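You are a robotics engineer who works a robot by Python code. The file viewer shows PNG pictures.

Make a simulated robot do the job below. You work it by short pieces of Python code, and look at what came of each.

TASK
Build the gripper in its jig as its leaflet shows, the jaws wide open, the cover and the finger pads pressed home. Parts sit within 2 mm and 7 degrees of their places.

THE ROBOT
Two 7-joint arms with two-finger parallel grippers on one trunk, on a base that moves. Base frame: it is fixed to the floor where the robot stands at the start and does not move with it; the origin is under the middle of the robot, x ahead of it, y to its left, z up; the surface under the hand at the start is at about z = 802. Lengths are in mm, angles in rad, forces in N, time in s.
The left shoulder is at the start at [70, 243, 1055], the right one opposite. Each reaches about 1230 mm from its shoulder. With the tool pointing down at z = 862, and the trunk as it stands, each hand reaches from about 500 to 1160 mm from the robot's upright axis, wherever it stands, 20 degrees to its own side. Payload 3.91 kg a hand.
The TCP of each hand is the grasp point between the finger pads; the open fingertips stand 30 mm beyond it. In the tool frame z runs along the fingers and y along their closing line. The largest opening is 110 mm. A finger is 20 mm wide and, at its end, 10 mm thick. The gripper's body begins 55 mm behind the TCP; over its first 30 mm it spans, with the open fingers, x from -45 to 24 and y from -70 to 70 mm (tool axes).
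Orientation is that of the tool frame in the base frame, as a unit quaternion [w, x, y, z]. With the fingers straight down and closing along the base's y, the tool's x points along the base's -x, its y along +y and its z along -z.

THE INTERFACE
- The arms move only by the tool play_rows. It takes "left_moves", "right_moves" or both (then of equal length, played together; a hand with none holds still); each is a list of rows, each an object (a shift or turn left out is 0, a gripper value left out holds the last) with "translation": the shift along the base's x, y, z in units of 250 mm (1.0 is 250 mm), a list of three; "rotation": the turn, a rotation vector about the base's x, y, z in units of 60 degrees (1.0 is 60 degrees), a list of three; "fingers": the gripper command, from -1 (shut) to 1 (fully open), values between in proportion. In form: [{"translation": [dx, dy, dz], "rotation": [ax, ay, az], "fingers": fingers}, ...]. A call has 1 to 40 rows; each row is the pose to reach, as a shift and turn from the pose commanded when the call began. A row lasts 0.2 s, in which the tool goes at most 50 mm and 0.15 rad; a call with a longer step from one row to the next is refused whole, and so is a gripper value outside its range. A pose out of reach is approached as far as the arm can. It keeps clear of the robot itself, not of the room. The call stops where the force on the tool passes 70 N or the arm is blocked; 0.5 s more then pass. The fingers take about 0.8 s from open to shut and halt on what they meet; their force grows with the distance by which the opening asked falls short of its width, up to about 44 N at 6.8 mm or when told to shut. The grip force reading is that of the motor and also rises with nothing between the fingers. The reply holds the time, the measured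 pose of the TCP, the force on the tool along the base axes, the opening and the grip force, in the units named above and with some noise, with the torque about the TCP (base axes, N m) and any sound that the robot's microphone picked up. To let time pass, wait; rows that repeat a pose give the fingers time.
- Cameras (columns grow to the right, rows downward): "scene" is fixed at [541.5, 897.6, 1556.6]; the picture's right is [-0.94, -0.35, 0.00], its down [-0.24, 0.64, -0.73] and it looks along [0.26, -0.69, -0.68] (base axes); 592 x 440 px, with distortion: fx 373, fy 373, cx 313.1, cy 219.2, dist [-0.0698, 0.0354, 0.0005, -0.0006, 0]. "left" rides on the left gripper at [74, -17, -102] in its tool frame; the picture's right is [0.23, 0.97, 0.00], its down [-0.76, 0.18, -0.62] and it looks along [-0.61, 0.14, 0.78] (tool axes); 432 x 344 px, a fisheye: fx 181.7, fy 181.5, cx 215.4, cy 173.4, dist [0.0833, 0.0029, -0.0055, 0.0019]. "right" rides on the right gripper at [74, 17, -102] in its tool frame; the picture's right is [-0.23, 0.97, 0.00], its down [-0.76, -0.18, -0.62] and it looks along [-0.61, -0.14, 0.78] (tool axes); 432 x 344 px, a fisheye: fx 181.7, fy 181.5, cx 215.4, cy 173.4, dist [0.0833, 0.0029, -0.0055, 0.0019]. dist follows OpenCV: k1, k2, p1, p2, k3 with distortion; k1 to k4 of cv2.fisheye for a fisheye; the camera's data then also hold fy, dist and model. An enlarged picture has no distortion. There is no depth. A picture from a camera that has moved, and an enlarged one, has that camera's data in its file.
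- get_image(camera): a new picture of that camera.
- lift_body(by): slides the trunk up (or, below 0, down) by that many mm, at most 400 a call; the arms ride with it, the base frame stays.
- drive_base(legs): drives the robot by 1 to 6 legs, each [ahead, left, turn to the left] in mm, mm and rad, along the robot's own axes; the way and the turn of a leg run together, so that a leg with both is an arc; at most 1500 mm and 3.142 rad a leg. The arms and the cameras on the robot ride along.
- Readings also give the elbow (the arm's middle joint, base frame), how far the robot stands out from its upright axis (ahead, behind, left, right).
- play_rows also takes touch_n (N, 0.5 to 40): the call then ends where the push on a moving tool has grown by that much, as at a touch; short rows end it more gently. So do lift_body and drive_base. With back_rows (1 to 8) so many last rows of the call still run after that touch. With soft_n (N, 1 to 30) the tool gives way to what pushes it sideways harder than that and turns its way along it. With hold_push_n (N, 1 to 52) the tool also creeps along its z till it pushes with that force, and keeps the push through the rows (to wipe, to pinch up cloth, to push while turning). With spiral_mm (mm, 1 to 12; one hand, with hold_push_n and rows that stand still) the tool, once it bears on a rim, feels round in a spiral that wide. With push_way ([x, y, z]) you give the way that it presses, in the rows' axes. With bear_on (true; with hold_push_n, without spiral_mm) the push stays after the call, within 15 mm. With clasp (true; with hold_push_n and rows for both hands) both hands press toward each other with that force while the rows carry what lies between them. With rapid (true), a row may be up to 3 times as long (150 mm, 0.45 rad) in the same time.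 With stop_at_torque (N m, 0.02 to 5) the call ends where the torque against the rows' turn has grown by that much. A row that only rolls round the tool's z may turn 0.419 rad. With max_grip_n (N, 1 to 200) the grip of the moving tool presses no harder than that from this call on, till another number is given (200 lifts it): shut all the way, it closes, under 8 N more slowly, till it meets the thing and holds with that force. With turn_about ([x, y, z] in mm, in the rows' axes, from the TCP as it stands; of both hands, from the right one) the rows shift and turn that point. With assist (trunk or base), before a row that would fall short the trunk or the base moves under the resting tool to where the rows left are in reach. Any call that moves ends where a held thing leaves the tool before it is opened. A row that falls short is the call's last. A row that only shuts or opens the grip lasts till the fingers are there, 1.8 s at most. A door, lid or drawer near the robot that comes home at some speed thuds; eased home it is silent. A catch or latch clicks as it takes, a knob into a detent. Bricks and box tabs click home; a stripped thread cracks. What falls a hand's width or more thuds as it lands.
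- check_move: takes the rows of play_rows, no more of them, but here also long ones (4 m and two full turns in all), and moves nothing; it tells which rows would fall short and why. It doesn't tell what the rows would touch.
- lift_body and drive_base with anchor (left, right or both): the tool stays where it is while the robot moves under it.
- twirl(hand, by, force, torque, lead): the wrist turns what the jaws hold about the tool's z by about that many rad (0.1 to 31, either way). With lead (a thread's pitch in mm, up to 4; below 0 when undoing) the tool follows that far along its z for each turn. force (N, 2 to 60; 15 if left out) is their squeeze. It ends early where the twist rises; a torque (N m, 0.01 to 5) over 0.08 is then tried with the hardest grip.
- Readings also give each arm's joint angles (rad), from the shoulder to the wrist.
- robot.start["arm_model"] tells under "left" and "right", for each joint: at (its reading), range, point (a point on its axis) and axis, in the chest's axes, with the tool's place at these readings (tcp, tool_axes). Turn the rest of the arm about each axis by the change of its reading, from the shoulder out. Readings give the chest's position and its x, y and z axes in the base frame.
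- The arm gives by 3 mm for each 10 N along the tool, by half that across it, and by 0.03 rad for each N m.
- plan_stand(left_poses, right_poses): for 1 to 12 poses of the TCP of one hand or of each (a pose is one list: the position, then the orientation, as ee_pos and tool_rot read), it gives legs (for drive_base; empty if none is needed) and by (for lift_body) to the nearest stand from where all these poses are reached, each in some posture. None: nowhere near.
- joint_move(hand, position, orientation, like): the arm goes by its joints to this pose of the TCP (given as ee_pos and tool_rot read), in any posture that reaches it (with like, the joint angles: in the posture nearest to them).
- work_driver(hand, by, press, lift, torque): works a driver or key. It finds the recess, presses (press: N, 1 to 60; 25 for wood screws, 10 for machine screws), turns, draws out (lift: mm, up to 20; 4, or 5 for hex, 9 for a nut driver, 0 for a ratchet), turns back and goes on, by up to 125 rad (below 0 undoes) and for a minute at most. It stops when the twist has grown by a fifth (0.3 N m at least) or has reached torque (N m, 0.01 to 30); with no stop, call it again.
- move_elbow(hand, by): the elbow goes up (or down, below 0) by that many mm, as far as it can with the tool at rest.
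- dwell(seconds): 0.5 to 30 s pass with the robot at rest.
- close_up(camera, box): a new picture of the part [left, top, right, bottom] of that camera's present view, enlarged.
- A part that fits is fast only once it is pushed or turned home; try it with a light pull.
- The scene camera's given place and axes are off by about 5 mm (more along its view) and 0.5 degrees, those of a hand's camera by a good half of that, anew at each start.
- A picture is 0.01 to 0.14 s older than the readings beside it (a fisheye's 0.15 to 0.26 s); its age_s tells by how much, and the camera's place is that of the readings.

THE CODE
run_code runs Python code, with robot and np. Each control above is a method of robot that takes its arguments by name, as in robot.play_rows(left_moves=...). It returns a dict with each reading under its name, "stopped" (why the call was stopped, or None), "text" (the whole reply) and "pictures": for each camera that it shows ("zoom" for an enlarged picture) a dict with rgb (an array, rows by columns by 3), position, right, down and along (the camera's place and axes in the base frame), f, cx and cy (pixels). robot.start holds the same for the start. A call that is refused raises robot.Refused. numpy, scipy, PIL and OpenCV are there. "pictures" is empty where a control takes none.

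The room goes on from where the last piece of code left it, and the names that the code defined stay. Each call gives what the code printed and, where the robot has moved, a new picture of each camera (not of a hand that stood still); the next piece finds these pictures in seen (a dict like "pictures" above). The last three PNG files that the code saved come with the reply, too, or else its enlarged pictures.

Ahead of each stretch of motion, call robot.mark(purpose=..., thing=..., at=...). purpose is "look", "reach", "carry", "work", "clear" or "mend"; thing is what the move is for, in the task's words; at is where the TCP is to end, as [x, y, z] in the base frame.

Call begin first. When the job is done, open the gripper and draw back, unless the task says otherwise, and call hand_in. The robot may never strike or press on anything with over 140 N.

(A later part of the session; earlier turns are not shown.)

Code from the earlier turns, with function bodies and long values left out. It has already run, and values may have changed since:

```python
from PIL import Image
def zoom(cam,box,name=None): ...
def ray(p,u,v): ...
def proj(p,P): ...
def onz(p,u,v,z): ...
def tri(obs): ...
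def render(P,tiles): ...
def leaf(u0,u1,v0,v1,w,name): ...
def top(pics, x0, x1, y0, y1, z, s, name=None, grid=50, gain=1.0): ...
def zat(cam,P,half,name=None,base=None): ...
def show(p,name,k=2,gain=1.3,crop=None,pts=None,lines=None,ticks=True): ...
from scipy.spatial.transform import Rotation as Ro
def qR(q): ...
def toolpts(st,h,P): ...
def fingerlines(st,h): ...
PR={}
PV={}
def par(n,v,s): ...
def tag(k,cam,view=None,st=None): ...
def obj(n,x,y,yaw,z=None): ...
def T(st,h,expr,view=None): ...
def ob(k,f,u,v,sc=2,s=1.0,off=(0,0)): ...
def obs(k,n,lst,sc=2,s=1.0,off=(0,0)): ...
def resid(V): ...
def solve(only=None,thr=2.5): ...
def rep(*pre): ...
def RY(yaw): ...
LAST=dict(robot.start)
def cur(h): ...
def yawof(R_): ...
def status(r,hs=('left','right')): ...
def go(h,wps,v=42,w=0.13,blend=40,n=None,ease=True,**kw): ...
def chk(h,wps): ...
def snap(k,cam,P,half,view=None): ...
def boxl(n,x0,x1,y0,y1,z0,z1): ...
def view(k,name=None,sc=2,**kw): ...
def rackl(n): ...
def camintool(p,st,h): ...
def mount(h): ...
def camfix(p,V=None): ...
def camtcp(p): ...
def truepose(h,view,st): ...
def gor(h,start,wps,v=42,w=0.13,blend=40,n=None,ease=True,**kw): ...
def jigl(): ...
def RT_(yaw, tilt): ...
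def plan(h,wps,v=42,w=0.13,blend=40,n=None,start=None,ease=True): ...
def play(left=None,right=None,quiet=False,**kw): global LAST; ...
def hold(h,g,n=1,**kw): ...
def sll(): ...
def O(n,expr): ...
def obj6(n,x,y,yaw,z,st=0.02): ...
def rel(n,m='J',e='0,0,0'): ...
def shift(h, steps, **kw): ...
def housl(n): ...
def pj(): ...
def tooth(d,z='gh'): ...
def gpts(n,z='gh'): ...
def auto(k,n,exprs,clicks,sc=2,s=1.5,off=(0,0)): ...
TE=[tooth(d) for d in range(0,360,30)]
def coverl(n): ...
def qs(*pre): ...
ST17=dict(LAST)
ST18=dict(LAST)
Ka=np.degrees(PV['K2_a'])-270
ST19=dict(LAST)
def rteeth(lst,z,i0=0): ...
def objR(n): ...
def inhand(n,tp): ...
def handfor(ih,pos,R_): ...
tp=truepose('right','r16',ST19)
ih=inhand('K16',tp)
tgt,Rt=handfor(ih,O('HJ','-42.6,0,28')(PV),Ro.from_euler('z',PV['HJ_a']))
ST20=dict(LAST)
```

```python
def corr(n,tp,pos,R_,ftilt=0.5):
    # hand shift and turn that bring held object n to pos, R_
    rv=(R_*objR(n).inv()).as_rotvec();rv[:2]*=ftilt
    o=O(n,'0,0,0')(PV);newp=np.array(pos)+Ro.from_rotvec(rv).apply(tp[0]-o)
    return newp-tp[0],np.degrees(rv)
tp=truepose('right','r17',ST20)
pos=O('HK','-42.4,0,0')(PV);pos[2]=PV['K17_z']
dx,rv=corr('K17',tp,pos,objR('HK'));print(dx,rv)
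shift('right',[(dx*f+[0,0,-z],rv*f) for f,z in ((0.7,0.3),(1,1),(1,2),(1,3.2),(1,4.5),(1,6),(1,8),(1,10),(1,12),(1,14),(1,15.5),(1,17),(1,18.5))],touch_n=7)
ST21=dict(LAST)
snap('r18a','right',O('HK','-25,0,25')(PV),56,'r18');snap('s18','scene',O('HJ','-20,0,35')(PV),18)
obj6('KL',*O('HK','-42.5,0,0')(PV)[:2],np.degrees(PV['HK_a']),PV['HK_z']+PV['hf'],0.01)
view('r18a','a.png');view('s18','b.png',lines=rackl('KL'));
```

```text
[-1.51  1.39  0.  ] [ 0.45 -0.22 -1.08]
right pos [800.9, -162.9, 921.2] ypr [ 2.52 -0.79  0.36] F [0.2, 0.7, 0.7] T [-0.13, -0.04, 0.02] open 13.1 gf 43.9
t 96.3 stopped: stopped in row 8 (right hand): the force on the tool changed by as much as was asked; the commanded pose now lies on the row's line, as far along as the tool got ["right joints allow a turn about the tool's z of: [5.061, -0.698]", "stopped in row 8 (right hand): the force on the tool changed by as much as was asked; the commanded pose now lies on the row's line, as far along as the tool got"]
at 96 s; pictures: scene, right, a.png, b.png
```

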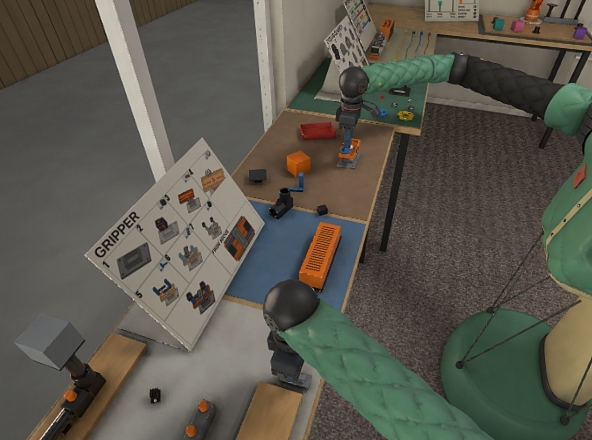

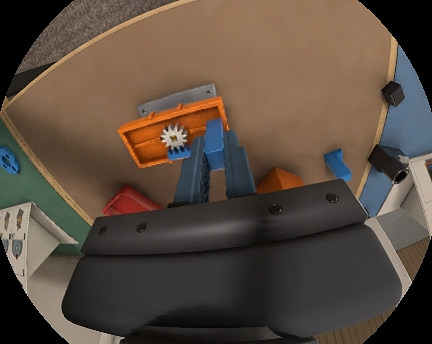

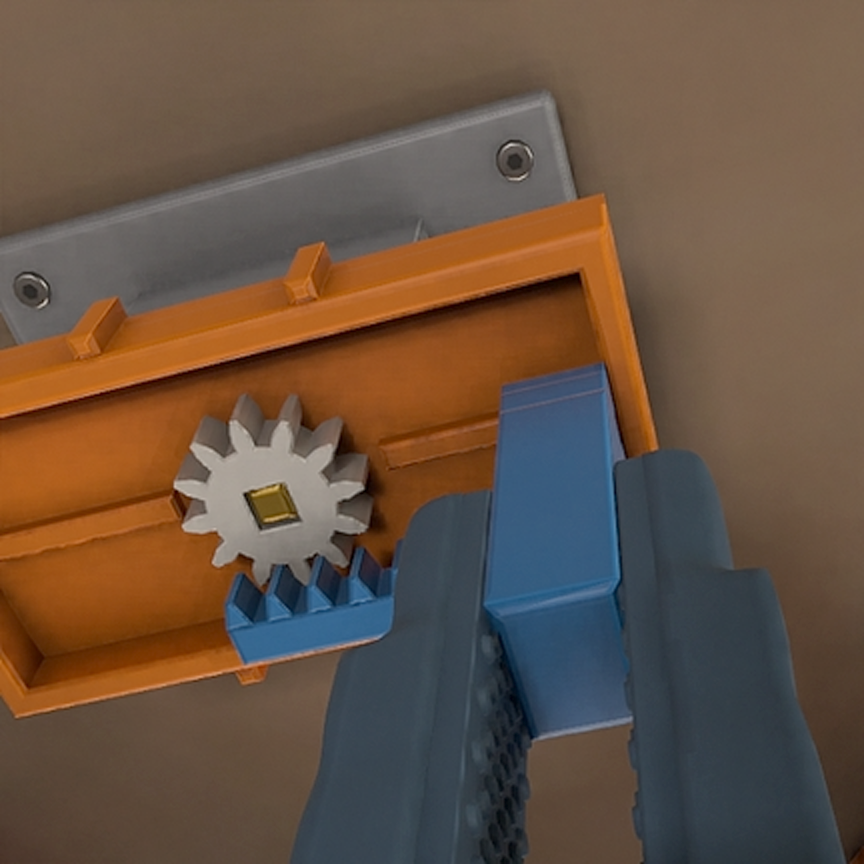

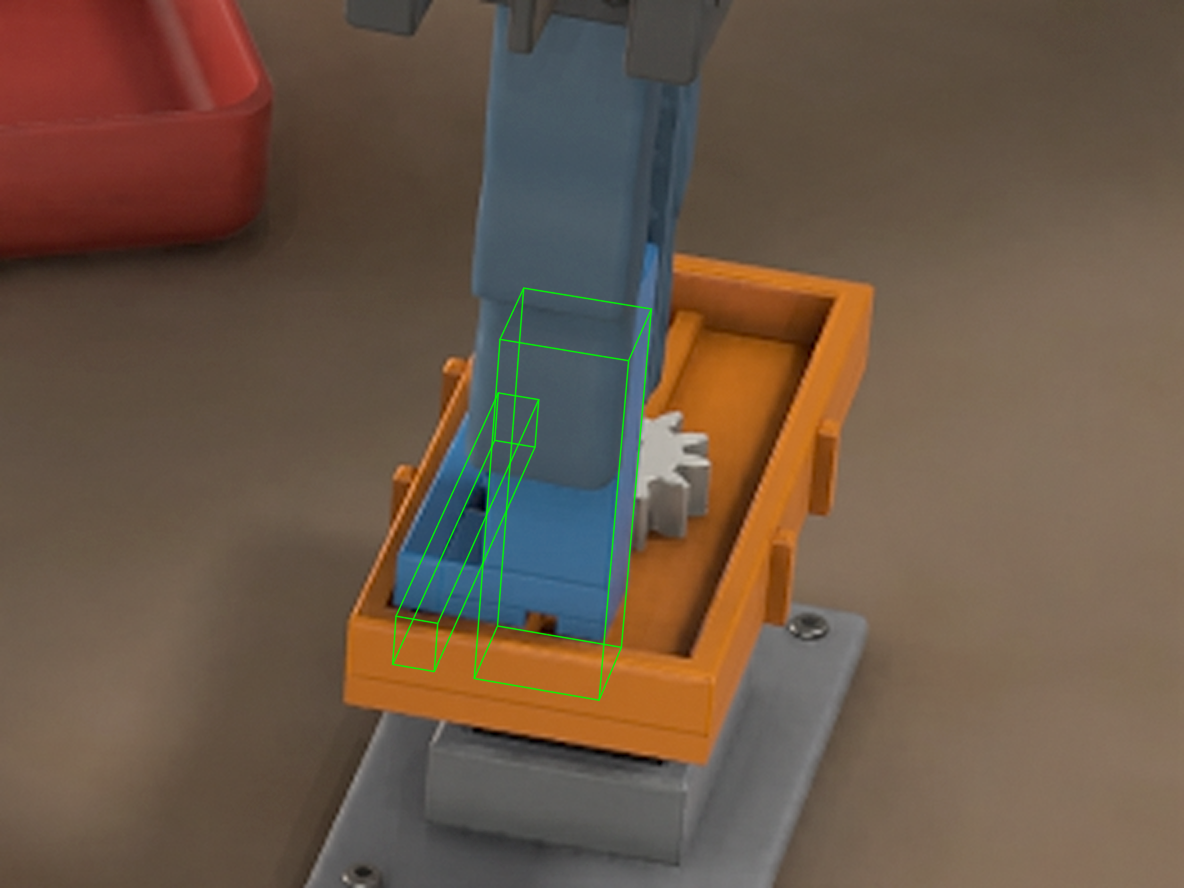

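```python
snap('r18b','right',O('HK','0,8,24')(PV),24,'r18')
view('r18b','a.png',gain=1.5);
obj6('K18',*O('HK','-42.5,0,0')(PV)[:2],np.degrees(PV['HK_a']),PV['HK_z']+24,0.01)
obs('r18a','HK',[('-hx,-hy,hb',604,195),('-hx,-hy,hh',610,227),('-hix,-hiy,hiz',581,272),('-ra,-rc,hb',299,248),('-rb,-rc,hb',324,242),('rb,-rc,hb',96,302),('ra,-rc,hb',118,297),('hx,hy,hh',17,717),('hix,hiy,hiz',28,688)])
obs('r18a','J',[('-jsx,jsy,jsz',515,161),('-jsx,-jsy,jsz',31,291)])
obs('r18a','K18',[('kx,-ky,0',502,385),('-kx,-ky,0',603,362),('kx,-ky,kh',485,605),('-kx,-ky,kh',619,577),('kx,ky,kh',533,740),('kl,kb,kbh',245,664)]+rteeth([(240,574),(280,565),(320,556),(360,547)],0))
obs('s18','K18',[('-kx,kb,0',393,605),('-kx,-ky,0',603,642),('-kx,kb,kbh',398,555)])
qs('K18','r18_');rep('K18','r18');rel('K18','HK');rel('K18','HK','kl,kb,0');rel('K18','HK','-kx,kb,0');rel('K18','HK','kt-1.5*kp,kty,0');
```

```text
rms 0.66 n 577
  out l9 G9:gr*0.50000,gr*-0.86603,gh [-5.39 -0.15]
K18_x=800.94(0.15)  K18_y=-162.44(0.17)  K18_a=-87.44(0.20)  K18_z=860.55(0.23)  K18_tx=0.01(0.00)  K18_ty=0.00(0.00)
r18_vp0=0.11(0.17)  r18_vr0=0.04(0.08)  r18_vp1=0.15(0.16)  r18_vr1=-0.02(0.08)  r18_vp2=-1.08(0.34)  r18_vr2=0.00(0.07)
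K18 in HK [-43.27  -0.12  23.81] dyaw -0.62 tilt [0.37 0.14]
K18 in HK [11.49 20.   23.82] dyaw -0.62 tilt [0.37 0.14]
K18 in HK [-50.05  20.67  23.96] dyaw -0.62 tilt [0.37 0.14]
K18 in HK [-0.41  9.62 23.78] dyaw -0.62 tilt [0.37 0.14]
at 96 s; pictures: a.png
```

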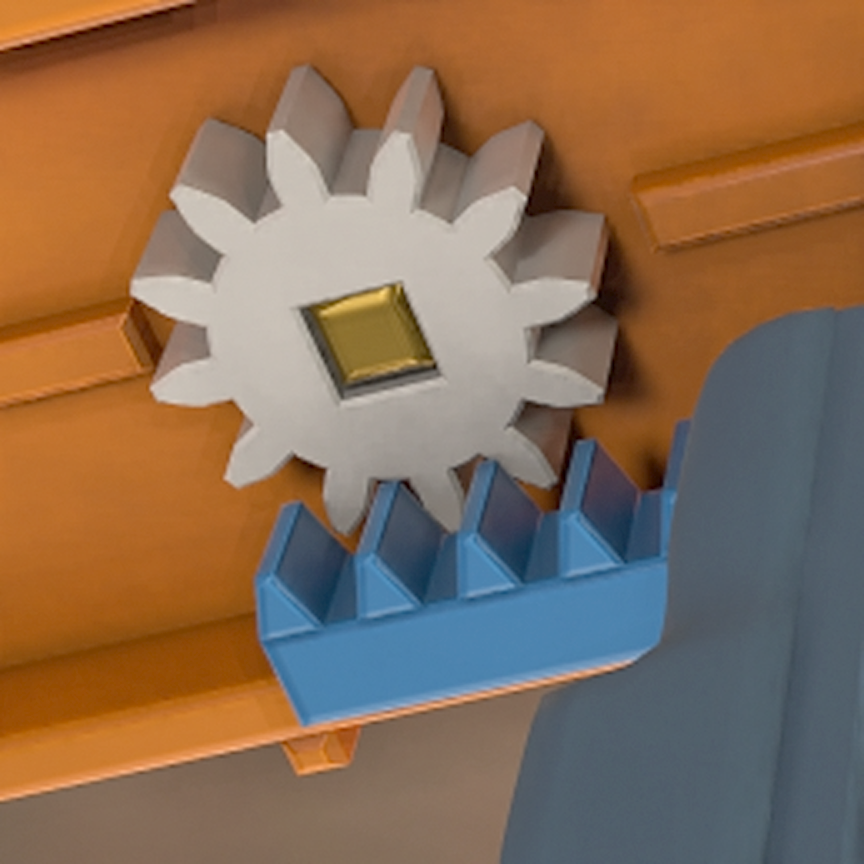

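```python
tp=truepose('right','r18',ST21)
pos=O('HK','-42.55,0.05,0')(PV);pos[2]=PV['K18_z']
dx,rv=corr('K18',tp,pos,objR('HK'),0.3);print(dx,rv)
shift('right',[(dx*f+[0,0,-z],rv*f) for f,z in ((1,0),(1,1),(1,2.2),(1,3.5),(1,5),(1,7),(1,9),(1,10.5),(1,12),(1,13.5))],touch_n=12)
ST22=dict(LAST)
snap('r19a','right',O('HK','-25,0,25')(PV),56,'r19');snap('s19','scene',O('HJ','-20,0,35')(PV),18)
view('r19a','a.png');view('s19','b.png',lines=rackl('KL'));
```

```text
[ 0.38 -0.73 -0.  ] [0.02 0.15 0.62]
right pos [800.8, -163.7, 910.1] ypr [ 2.98 -0.91  0.25] F [0.4, 0.4, 9.0] T [-0.3, -0.07, 0.01] open 13.1 gf 44.1
t 98.5 stopped: None ["right joints allow a turn about the tool's z of: [5.236, -0.698]"]
at 99 s; pictures: scene, right, a.png, b.png
```

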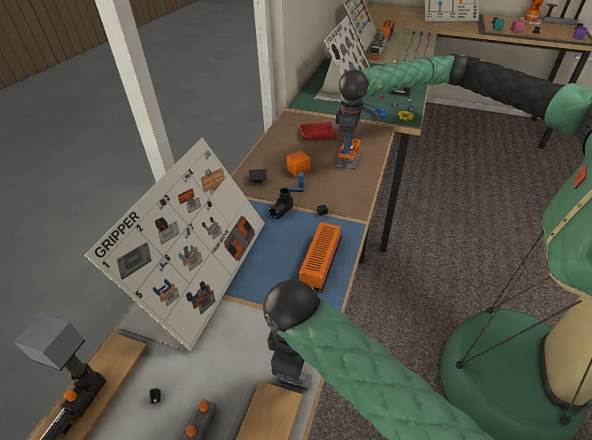

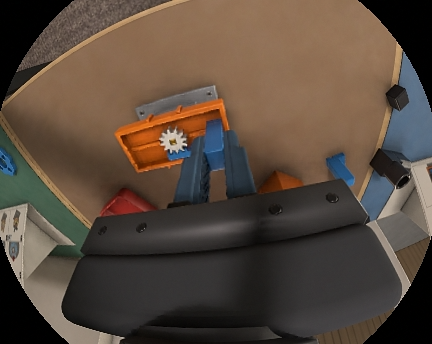

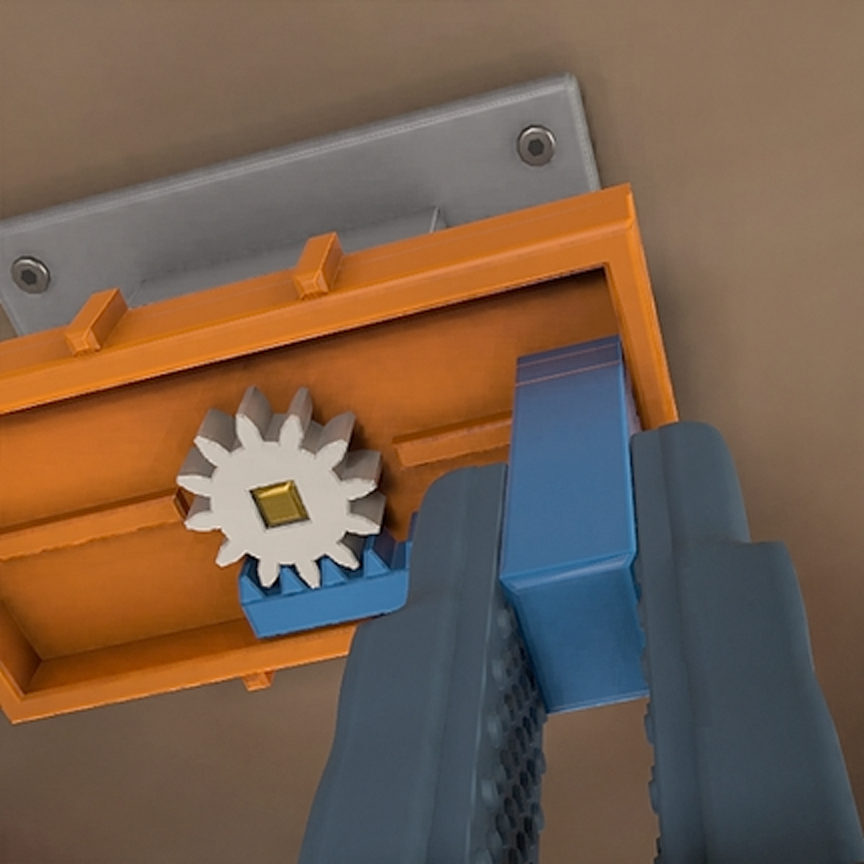

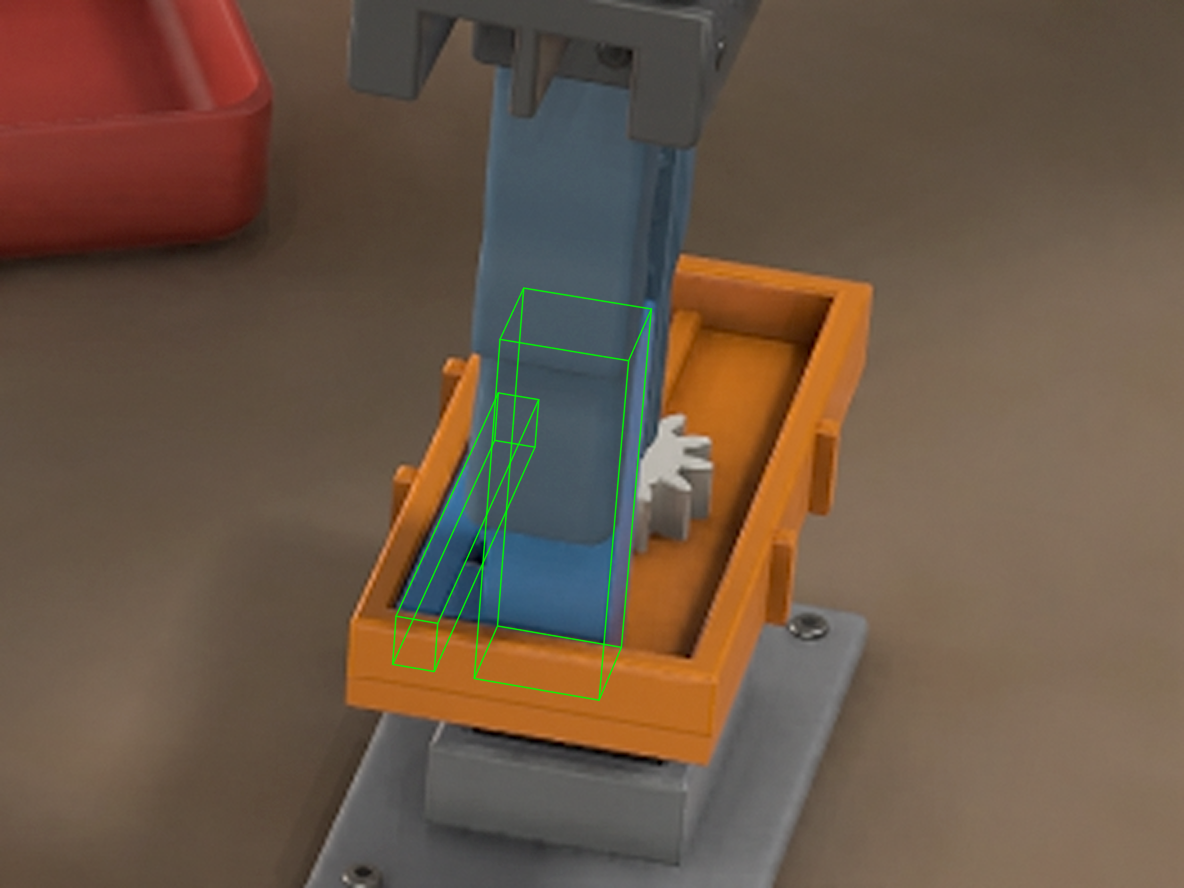

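```python
robot.mark(purpose='clear',thing='rack with jaw',at=[801,-164,955])
shift('right',[([0,0,1.5],None,32),[0,0,2.5]],quiet=True)
p0=cur('right')[0];Ka=np.degrees(PV['K1_a'])-90
robot.mark(purpose='reach',thing='second rack with jaw',at=[903,4,862])
go('right',[(p0+[0,0,48],None,None),([901,0,955],Ka,None),(O('K1','0,0,97')(PV),Ka,None)],v=38,blend=25)
ST23=dict(LAST)
snap('r20','right',O('K1','20,5,22')(PV),52,'r20');snap('s20','scene',O('HJ','-20,0,35')(PV),18)
view('r20','a.png',lines=rackl('K1'));view('s20','b.png',lines=rackl('KL'));
```

```text
right pos [903.5, 3.8, 898.9] ypr [-74.47   0.32  -0.04] F [1.1, 0.7, 0.2] T [0.05, 0.02, -0.01] open 31.9 gf 0.1
t 104.2 stopped: None ["right joints allow a turn about the tool's z of: [3.84, -2.094]"]
at 104 s; pictures: scene, right, a.png, b.png
```

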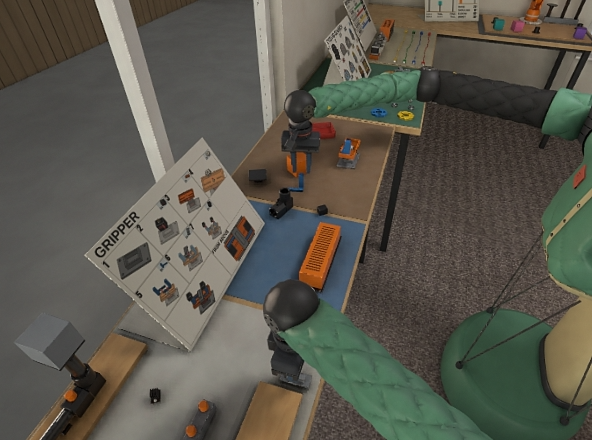

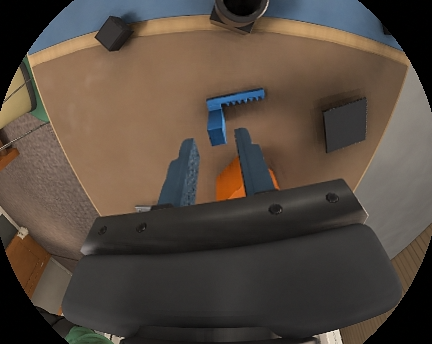

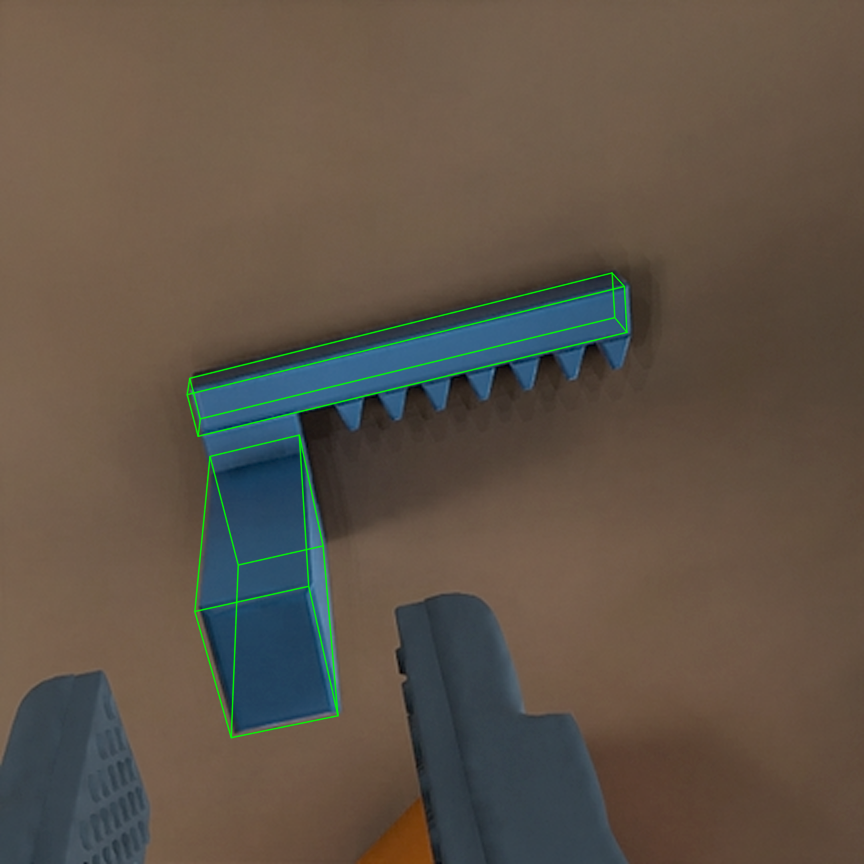

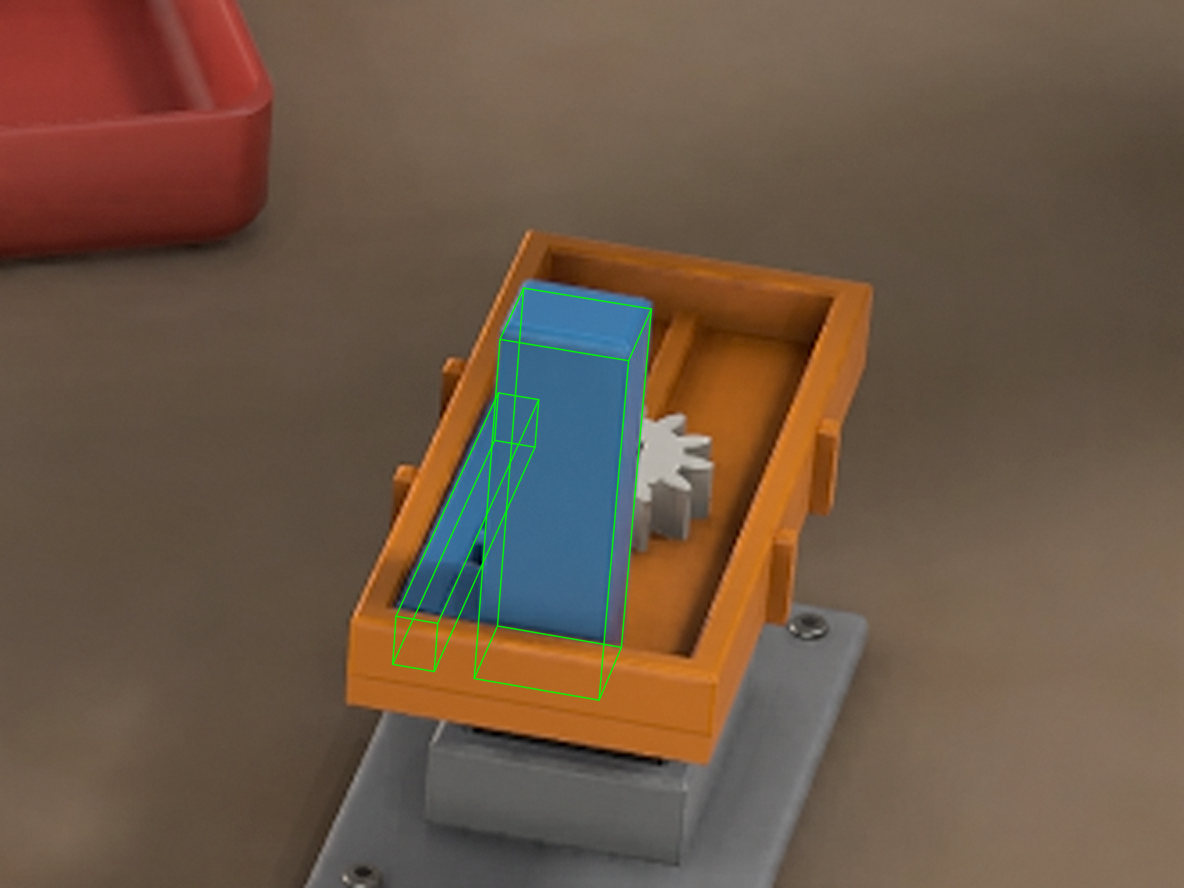

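```python
obs('r20','K1',[('-kx,kb,0',193,374),('kl,kb,0',617,271),('-kx,kb,kbh',190,392),('kl,kb,kbh',629,285),('-kx,ky,kh',198,610),('kx,ky,kh',313,585),('kx,-ky,kh',340,714),('-kx,-ky,kh',234,736)]+rteeth([(617,368),(573,378),(529,388),(485,399),(441,409),(398,419),(354,430)],'kth'))
qs('K1_','r20_','k');rep('K1_','r20','k')
tp=truepose('right','r20',ST23);Ka=np.degrees(PV['K1_a'])-90
gor('right',tp,[(O('K1','0,0,59')(PV),Ka,22)],v=18,quiet=True)
hold('right',0,2)
ST24=dict(LAST)
snap('r21','right',O('K1','20,8,22')(PV),56,'r21')
view('r21','a.png',lines=rackl('K1'));
```

```text
rms 0.66 n 592
  out l9 G9:gr*0.50000,gr*-0.86603,gh [-5.39 -0.15]
K1_x=903.56(0.11)  K1_y=4.02(0.11)  K1_a=15.68(0.16)
r20_vp0=-0.49(0.17)  r20_vr0=-0.02(0.08)  r20_vp1=-0.55(0.25)  r20_vr1=0.03(0.08)  r20_vp2=-0.73(0.47)  r20_vr2=0.01(0.08)
kx=6.97(0.04)  ky=8.95(0.04)  kh=54.36(0.07)  kb=20.74(0.08)  kbh=7.95(0.12)  kl=54.45(0.11)  kt=52.18(0.08)  kp=6.26(0.03)  kty=10.23(0.06)  kth=8.21(0.20)
right pos [904.9, 5.9, 863.6] ypr [-74.31   0.09   0.07] F [0.7, -0.6, 0.6] T [0.0, 0.04, -0.01] open 13.0 gf 44.3
t 106.3 stopped: None ["right joints allow a turn about the tool's z of: [3.84, -2.094]"]
at 106 s; pictures: scene, right, a.png
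```

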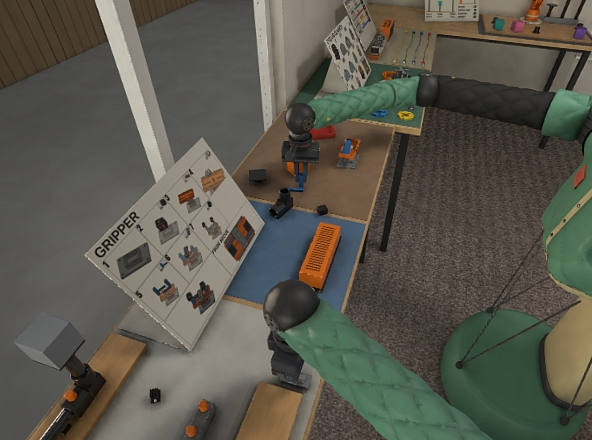

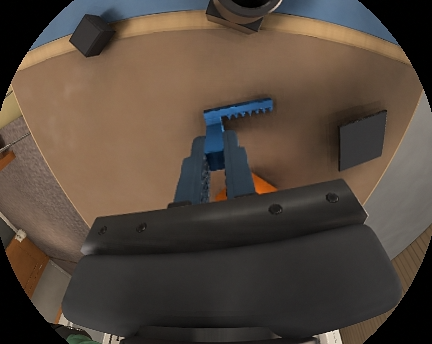

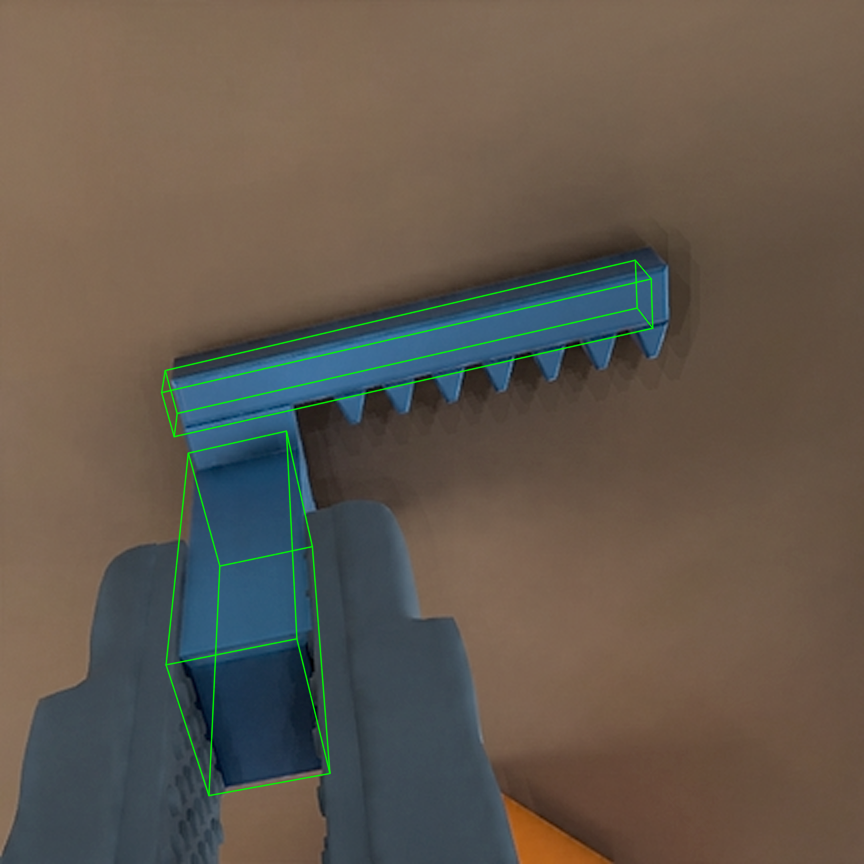

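```python
obj6('K21',PV['K1_x'],PV['K1_y'],np.degrees(PV['K1_a']),PV['zt'],0.004)
for a_ in 'xyz': PR['K21_'+a_]=(PV['K21_'+a_],0.6)
obs('r21','K21',[('-kx,kb,0',175,358),('kl,kb,0',650,247),('-kx,kb,kbh',172,381),('kl,kb,kbh',668,266),('-kx,ky,kh',179,657),('kx,ky,kh',311,629),('-kx,-ky,kh',224,788)]+rteeth([(654,358),(604,368),(553,380),(504,390),(455,402),(405,413),(356,423)],'kth'))
qs('K21','r21_');rep('K21','r21')
tp=truepose('right','r21',ST24);ih=inhand('K21',tp);print(ih[0])
RK=Ro.from_euler('z',PV['HK_a']+np.pi)
tgt,Rt=handfor(ih,O('HK','42.7,0,28')(PV),RK);print(tgt,yawof(Rt))
robot.mark(purpose='carry',thing='second rack with jaw',at=[float(tgt[0]),float(tgt[1]),float(tgt[2]-14)])
gor('right',tp,[([902,2,975],None,None),([tgt[0]+3,tgt[1],978],Rt,None),(tgt,Rt,None)],v=36,blend=35)
ST25=dict(LAST)
snap('r22a','right',O('HK','32,-5,30')(PV),50,'r22');snap('r22b','right',O('HK','-20,0,30')(PV),50,'r22');snap('s22','scene',O('HJ','10,0,35')(PV),18)
obj6('K22',*O('HK','42.7,0,0')(PV)[:2],np.degrees(PV['HK_a'])+180,PV['HK_z']+28,0.01)
Image.fromarray(np.hstack([view('r22a'),view('r22b',lines=rackl('KL'))])).save('a.png');view('s22','b.png');
```

```text
rms 0.66 n 606
  out l9 G9:gr*0.50000,gr*-0.86603,gh [-5.39 -0.15]
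K21_x=903.83(0.55)  K21_y=4.34(0.55)  K21_a=15.71(0.22)  K21_z=802.90(0.55)  K21_tx=0.00(0.00)  K21_ty=-0.00(0.00)
r21_vp0=-1.29(0.56)  r21_vr0=-0.01(0.08)  r21_vp1=-1.48(0.57)  r21_vr1=0.01(0.08)  r21_vp2=-0.80(0.65)  r21_vr2=-0.00(0.09)
[-0.23  0.28 59.91]
[ 805.74 -248.52  924.47] [ 3.16  0.03 -0.15]
right pos [806.4, -245.6, 923.4] ypr [3.44 0.12 0.23] F [0.9, -0.1, -1.0] T [-0.01, 0.0, 0.02] open 12.6 gf 44.3
t 110.8 stopped: None ["right joints allow a turn about the tool's z of: [5.236, -0.698]"]
at 111 s; pictures: scene, right, a.png, b.png
```

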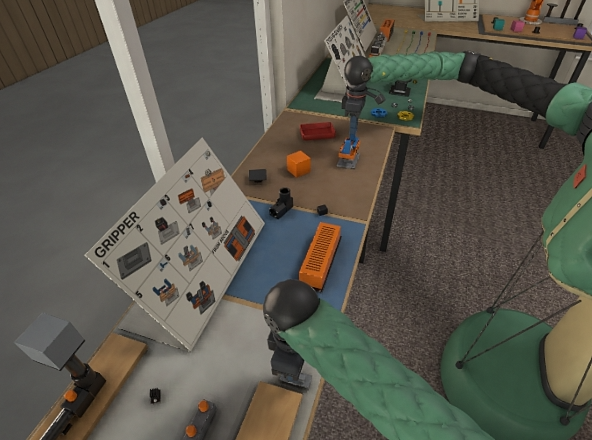

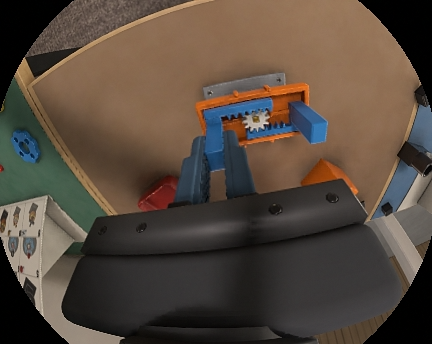

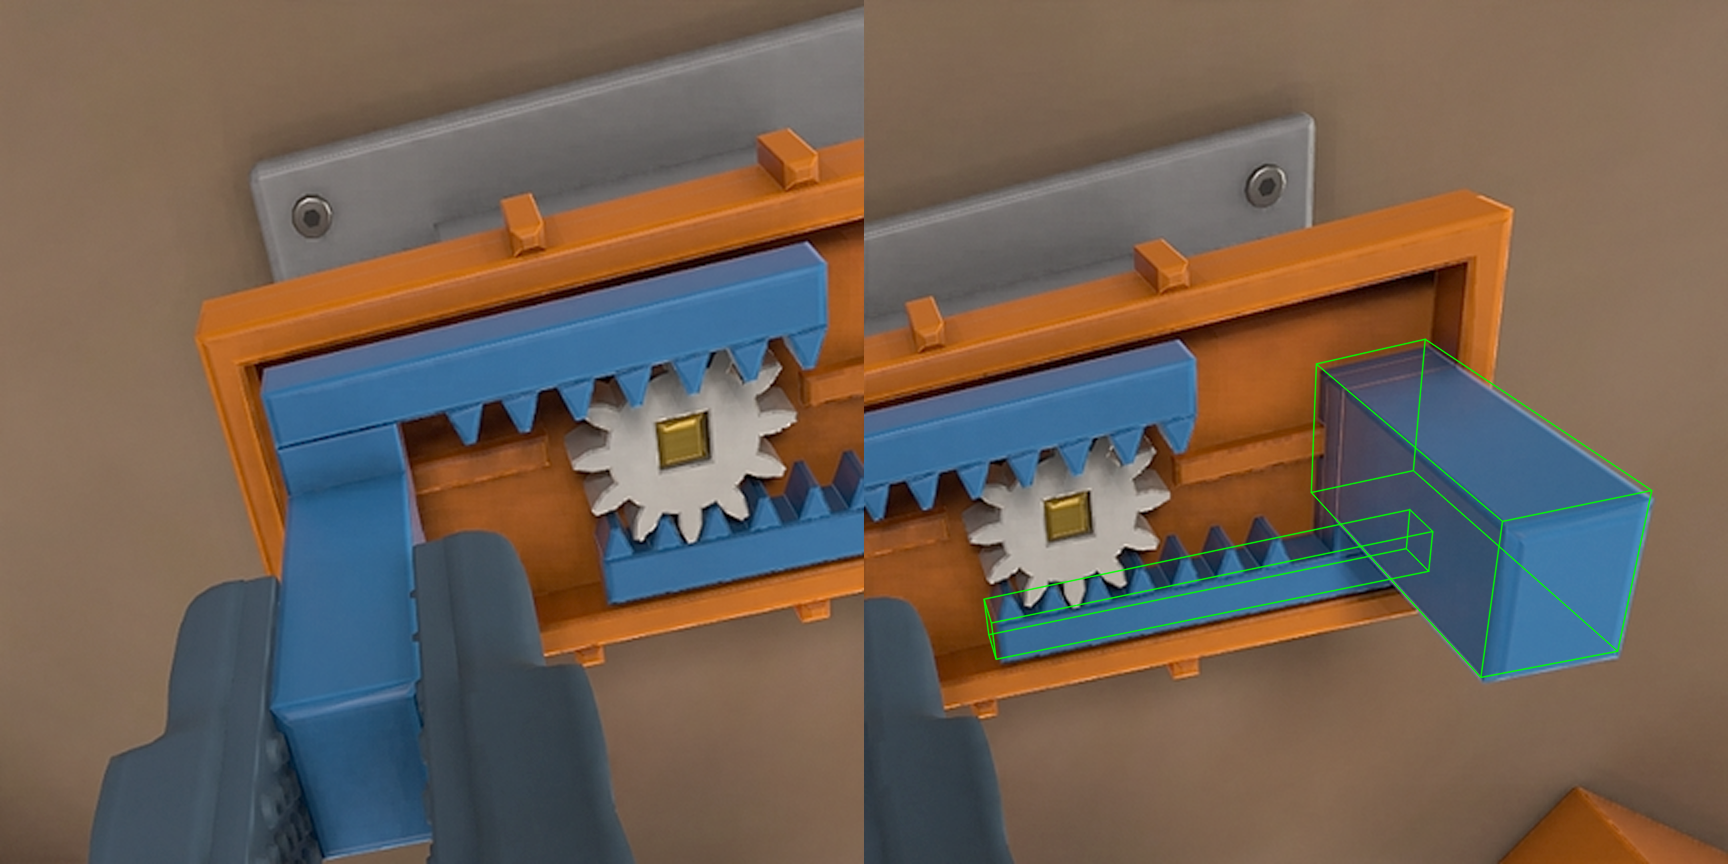

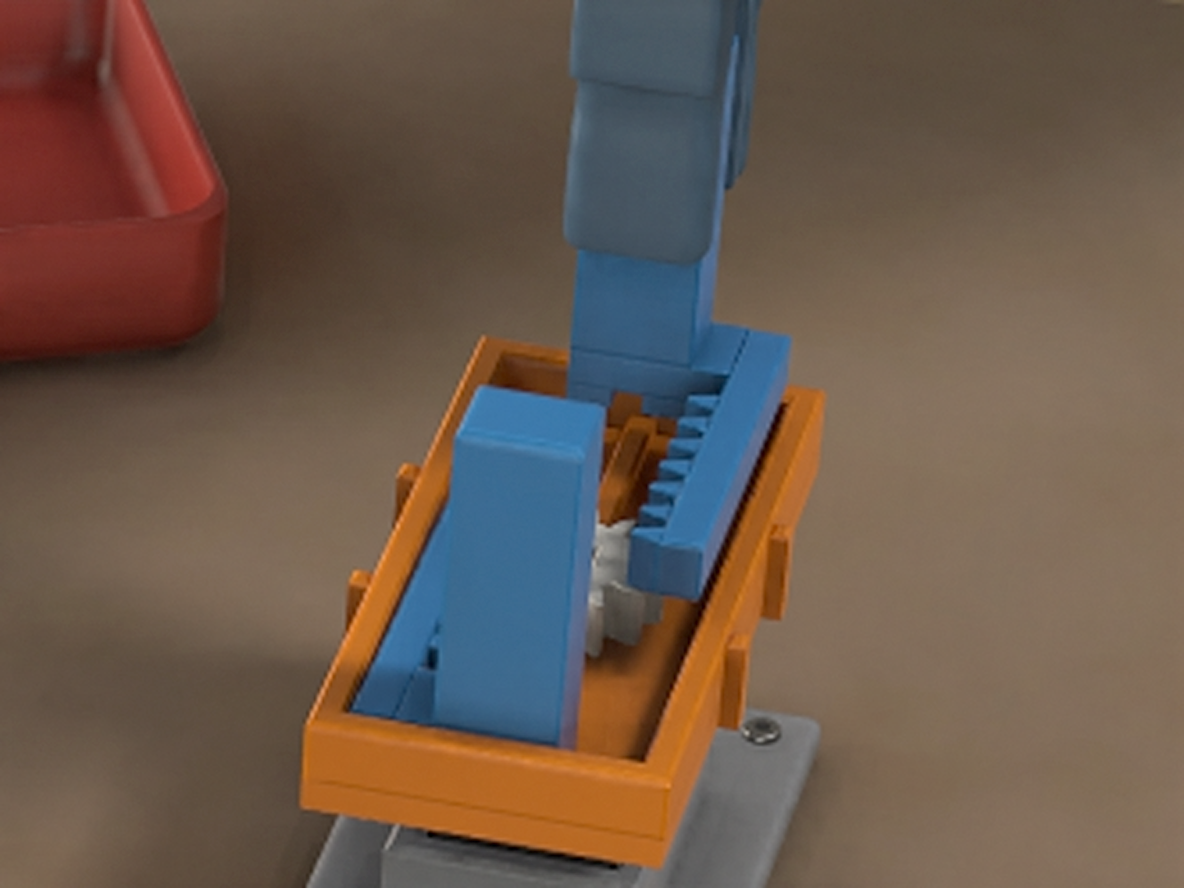

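```python
obj6('HL',PV['HK_x'],PV['HK_y'],np.degrees(PV['HK_a']),PV['HK_z'],0.005);PR['HL_z']=(PV['HJ_z'],0.3)
obj('GL',PV['GJ_x'],PV['GJ_y'],np.degrees(PV['GJ_a']),PV['GJ_z']);PR['GL_z']=(PV['GJ_z'],0.3)
obs('r22a','HL',[('hx,-hy,hb',204,300),('hx,-hy,hh',195,336),('hix,-hiy,hiz',243,366),('rb,-rc,hb',501,199),('ra,-rc,hb',530,193),('-ra,-rc,hb',760,134),('-rb,-rc,hb',790,127)])
obs('r22b','HL',[('-hx,-hy,hb',1466,190),('-hx,-hy,hh',1512,209),('-hix,-hiy,hiz',1468,263)],off=(864,0))
obs('r22a','J',[('-jsx,-jsy,jsz',311,217)]);obs('r22b','J',[('-jsx,jsy,jsz',1266,186)],off=(864,0))
obs('r22a','K22',[('-kx,kb,0',265,369),('kl,kb,0',808,241),('-kx,kb,kbh',263,395),('kl,kb,kbh',827,263),('-kx,ky,kh',271,712),('kx,ky,kh',416,682),('-kx,-ky,kh',324,858)]+rteeth([(810,369),(753,381),(695,394),(638,406),(581,419),(526,431),(470,444)],'kth'))
auto('r22a','GL',TE,[(795,414),(783,471),(744,517),(691,542),(638,541),(595,513),(571,467),(779,366)],s=1.2)
obs('r22b','KL',[('kx,-ky,0',1319,371),('kx,-ky,kh',1506,528),('-kx,-ky,kh',1653,497),('-kx,ky,kh',1619,656),('kx,ky,kh',1484,683),('kl,kb,kbh',1000,662)]+rteeth([(1172,535),(1216,526),(1262,517)],0,4),off=(864,0))
obs('s22','HL',[('-hx,hy,hh',306,724),('-hx,-hy,hh',670,783),('-hx,hy,hb',301,807),('-hx,-hy,hb',664,868),('hx,-hy,hh',827,392),('hx,hy,hh',484,337)])
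obs('s22','K22',[('kl,kb,0',699,599),('kl,kb,kbh',702,551),('-kx,kb,kbh',791,336),('kx,-ky,0',568,396)])
obs('s22','KL',[('-kx,ky,kh',455,438),('-kx,-ky,kh',584,459),('kx,-ky,kh',605,407),('kx,ky,kh',478,387)])
qs('K22','r22_','HL','GL','KL');rep('HL','K22','r22');rel('HL');rel('GL','HL');rel('GL','HL',tooth(180));rel('KL','HL');rel('K22','HL');rel('K22','HL','kl,kb,0');rel('K22','HL','-kx,kb,0');rel('K22','HL','kt-1.5*kp,kty,0');
```

```text
rms 0.66 n 663
  out l9 G9:gr*0.50000,gr*-0.86603,gh [-5.39 -0.15]
HL_x=803.77(0.12)  HL_y=-206.15(0.20)  HL_a=-86.55(0.10)  HL_z=836.93(0.16)  HL_tx=-0.00(0.00)  HL_ty=0.00(0.00)
K22_x=805.58(0.15)  K22_y=-246.20(0.21)  K22_a=93.48(0.17)  K22_z=864.76(0.25)  K22_tx=0.01(0.00)  K22_ty=-0.01(0.00)
r22_vp0=-0.96(0.16)  r22_vr0=-0.02(0.08)  r22_vp1=-1.03(0.23)  r22_vr1=0.01(0.08)  r22_vp2=1.42(0.27)  r22_vr2=0.03(0.07)
HL in J [-0.64  0.49 34.21] dyaw -89.78 tilt [-0.17  0.04]
GL in HL [ 0.11  0.55 13.62] dyaw 90.33 tilt [0. 0.]
GL in HL [  0.19 -13.1   22.3 ] dyaw 90.33 tilt [0. 0.]
KL in HL [-42.77  -0.07  14.8 ] dyaw -0.19 tilt [-0.01  0.1 ]
K22 in HL [40.09 -0.6  27.82] dyaw 180.03 tilt [ 0.33 -0.29]
K22 in HL [-14.34 -21.37  28.22] dyaw 180.03 tilt [ 0.33 -0.29]
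K22 in HL [ 47.07 -21.34  27.9 ] dyaw 180.03 tilt [ 0.33 -0.29]
K22 in HL [ -2.69 -10.86  28.1 ] dyaw 180.03 tilt [ 0.33 -0.29]
at 111 s; pictures: none, as the robot has not moved
```

```python
tp=truepose('right','r22',ST25)
pos=O('HL','42.6,0,0')(PV);pos[2]=PV['K22_z'];RK=objR('HL')*Ro.from_euler('z',np.pi)
dx,rv=corr('K22',tp,pos,RK,0.0);print(dx,rv)
shift('right',[(dx*f+[0,0,-z],rv*f) for f,z in ((0.7,0.3),(1,0.8),(1,1.6),(1,2.6),(1,3.8),(1,5),(1,7),(1,9),(1,11),(1,13),(1,14.5),(1,16),(1,17.5))],touch_n=9)
ST26=dict(LAST)
snap('r23a','right',O('HK','22,-5,25')(PV),52,'r23');snap('s23','scene',O('HJ','10,0,35')(PV),18)
obj6('KR',*O('HL','42.7,0,0')(PV)[:2],np.degrees(PV['HL_a'])+180,PV['KL_z'],0.01)
view('r23a','a.png');view('s23','b.png',lines=rackl('KR'));
```

```text
[ 0.75 -2.47  0.  ] [-0.   -0.   -0.03]
right pos [808.6, -248.7, 910.6] ypr [ 3.44 -0.22  0.35] F [-0.1, 1.1, 0.8] T [0.03, 0.02, 0.01] open 12.6 gf 44.1
t 114.2 stopped: stopped in row 13 (right hand): the force on the tool changed by as much as was asked; the commanded pose now lies on the row's line, as far along as the tool got ["right joints allow a turn about the tool's z of: [5.236, -0.698]", "stopped in row 13 (right hand): the force on the tool changed by as much as was asked; the commanded pose now lies on the row's line, as far along as the tool got"]
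at 114 s; pictures: scene, right, a.png, b.png
```

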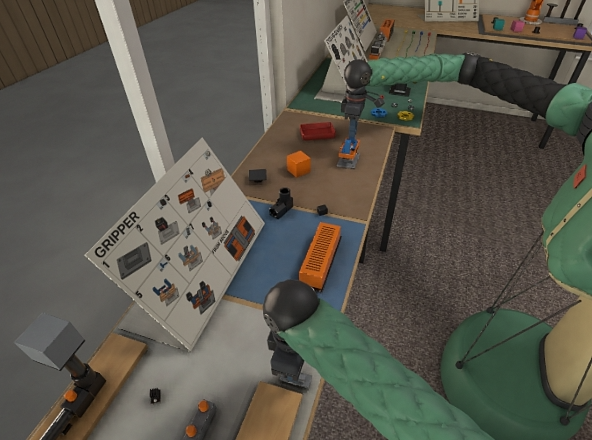

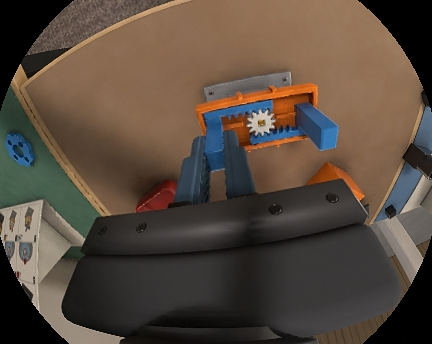

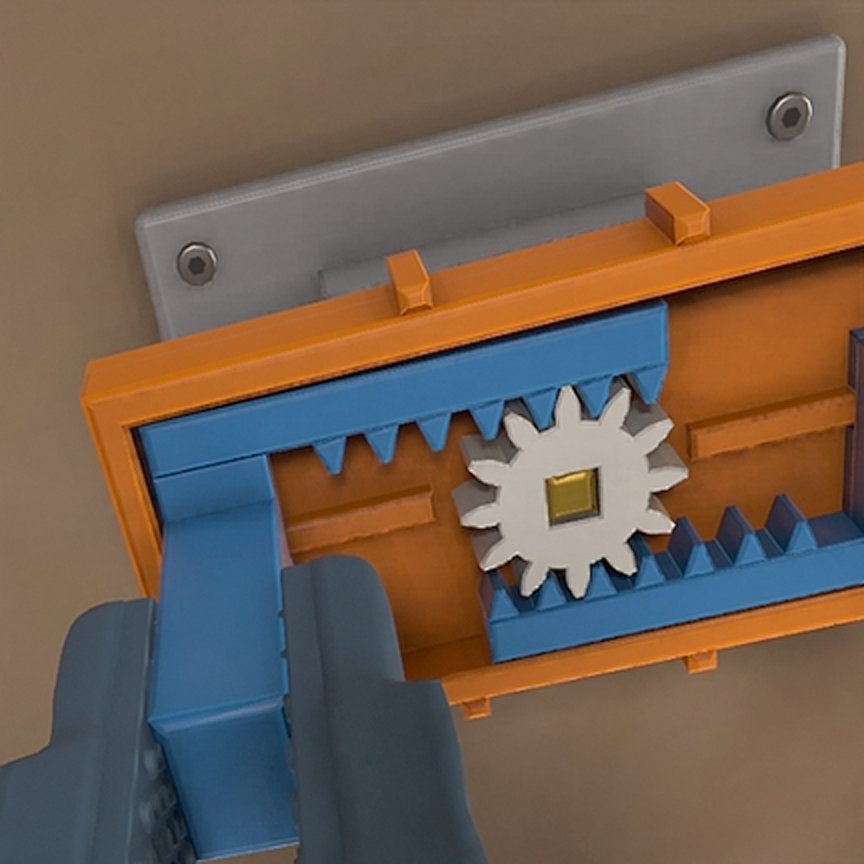

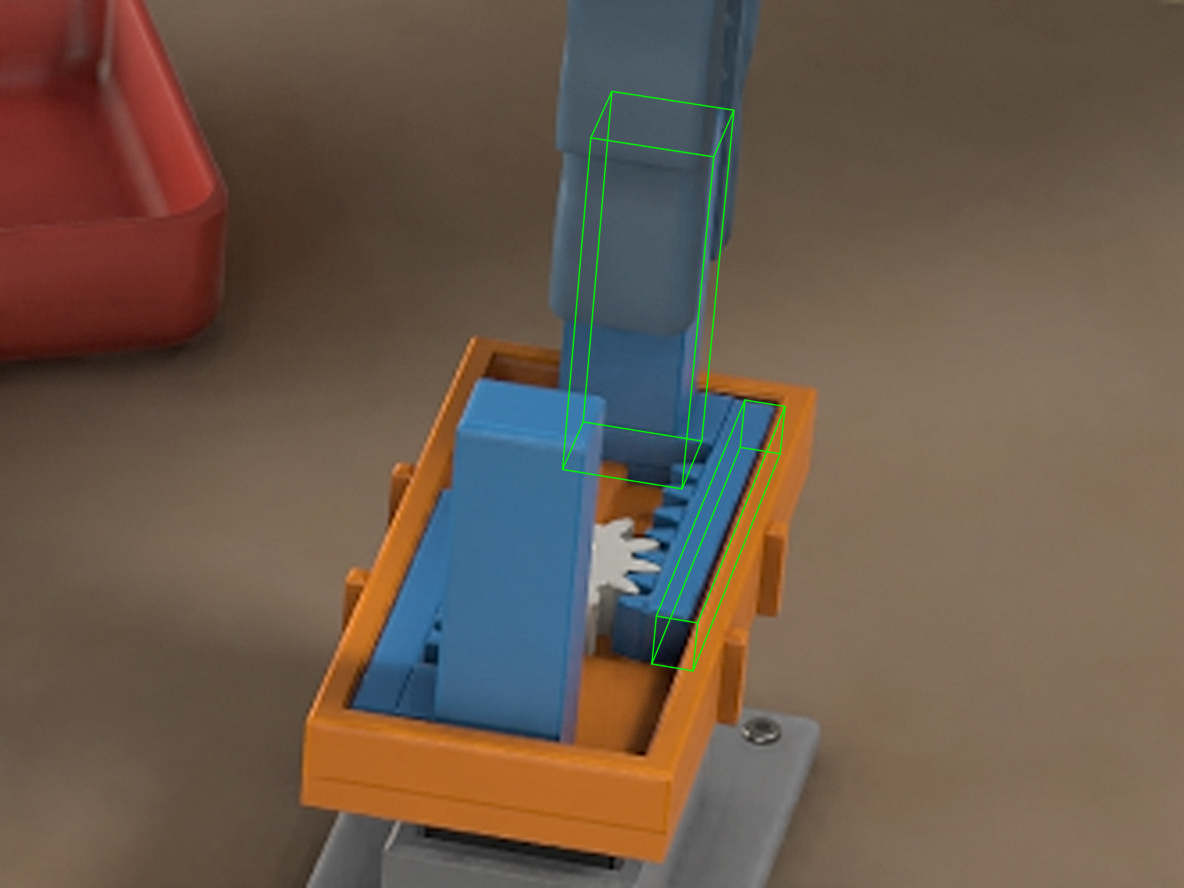

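```python
robot.mark(purpose='clear',thing='second rack with jaw',at=[925,-400,965])
shift('right',[([0,0,0.3],None,36),[0,0,1]],quiet=True)
p0=cur('right')[0]
go('right',[(p0+[0,0,48],None,None),([925,-400,965],-140,None)],v=38,w=0.145,blend=20)
ST27=dict(LAST)
robot.mark(purpose='reach',thing='cover',at=[681.5,597,846])
tp=truepose('left','l11',ST17);Ca=np.degrees(PV['C_a'])
gor('left',tp,[(O('C','0,0,43.5')(PV),Ca,20)],v=14,quiet=True)
hold('left',0,2)
ST28=dict(LAST)
snap('l12','left',O('C','0,0,14')(PV),52,'l12');snap('r24','right',O('J','0,0,60')(PV),42,'r24');snap('s24','scene',O('J','0,0,65')(PV),20)
view('l12','a.png',lines=coverl('C'));view('r24','b.png');view('s24','c.png');
```

```text
right pos [923.7, -401.0, 966.2] ypr [-140.01   -0.03    0.25] F [0.1, 0.2, 0.1] T [-0.01, -0.01, 0.04] open 36.0 gf 0.1
t 120.1 stopped: None ["right joints allow a turn about the tool's z of: [3.142, -2.793]"]
left pos [682.6, 598.4, 845.2] ypr [ 4.24 -0.11  0.12] F [-0.3, 0.5, 0.4] T [0.0, 0.03, 0.01] open 11.0 gf 44.3
t 122.3 stopped: None ["left joints allow a turn about the tool's z of: [0.349, -5.585]"]
at 122 s; pictures: scene, right, left, a.png, b.png, c.png
```

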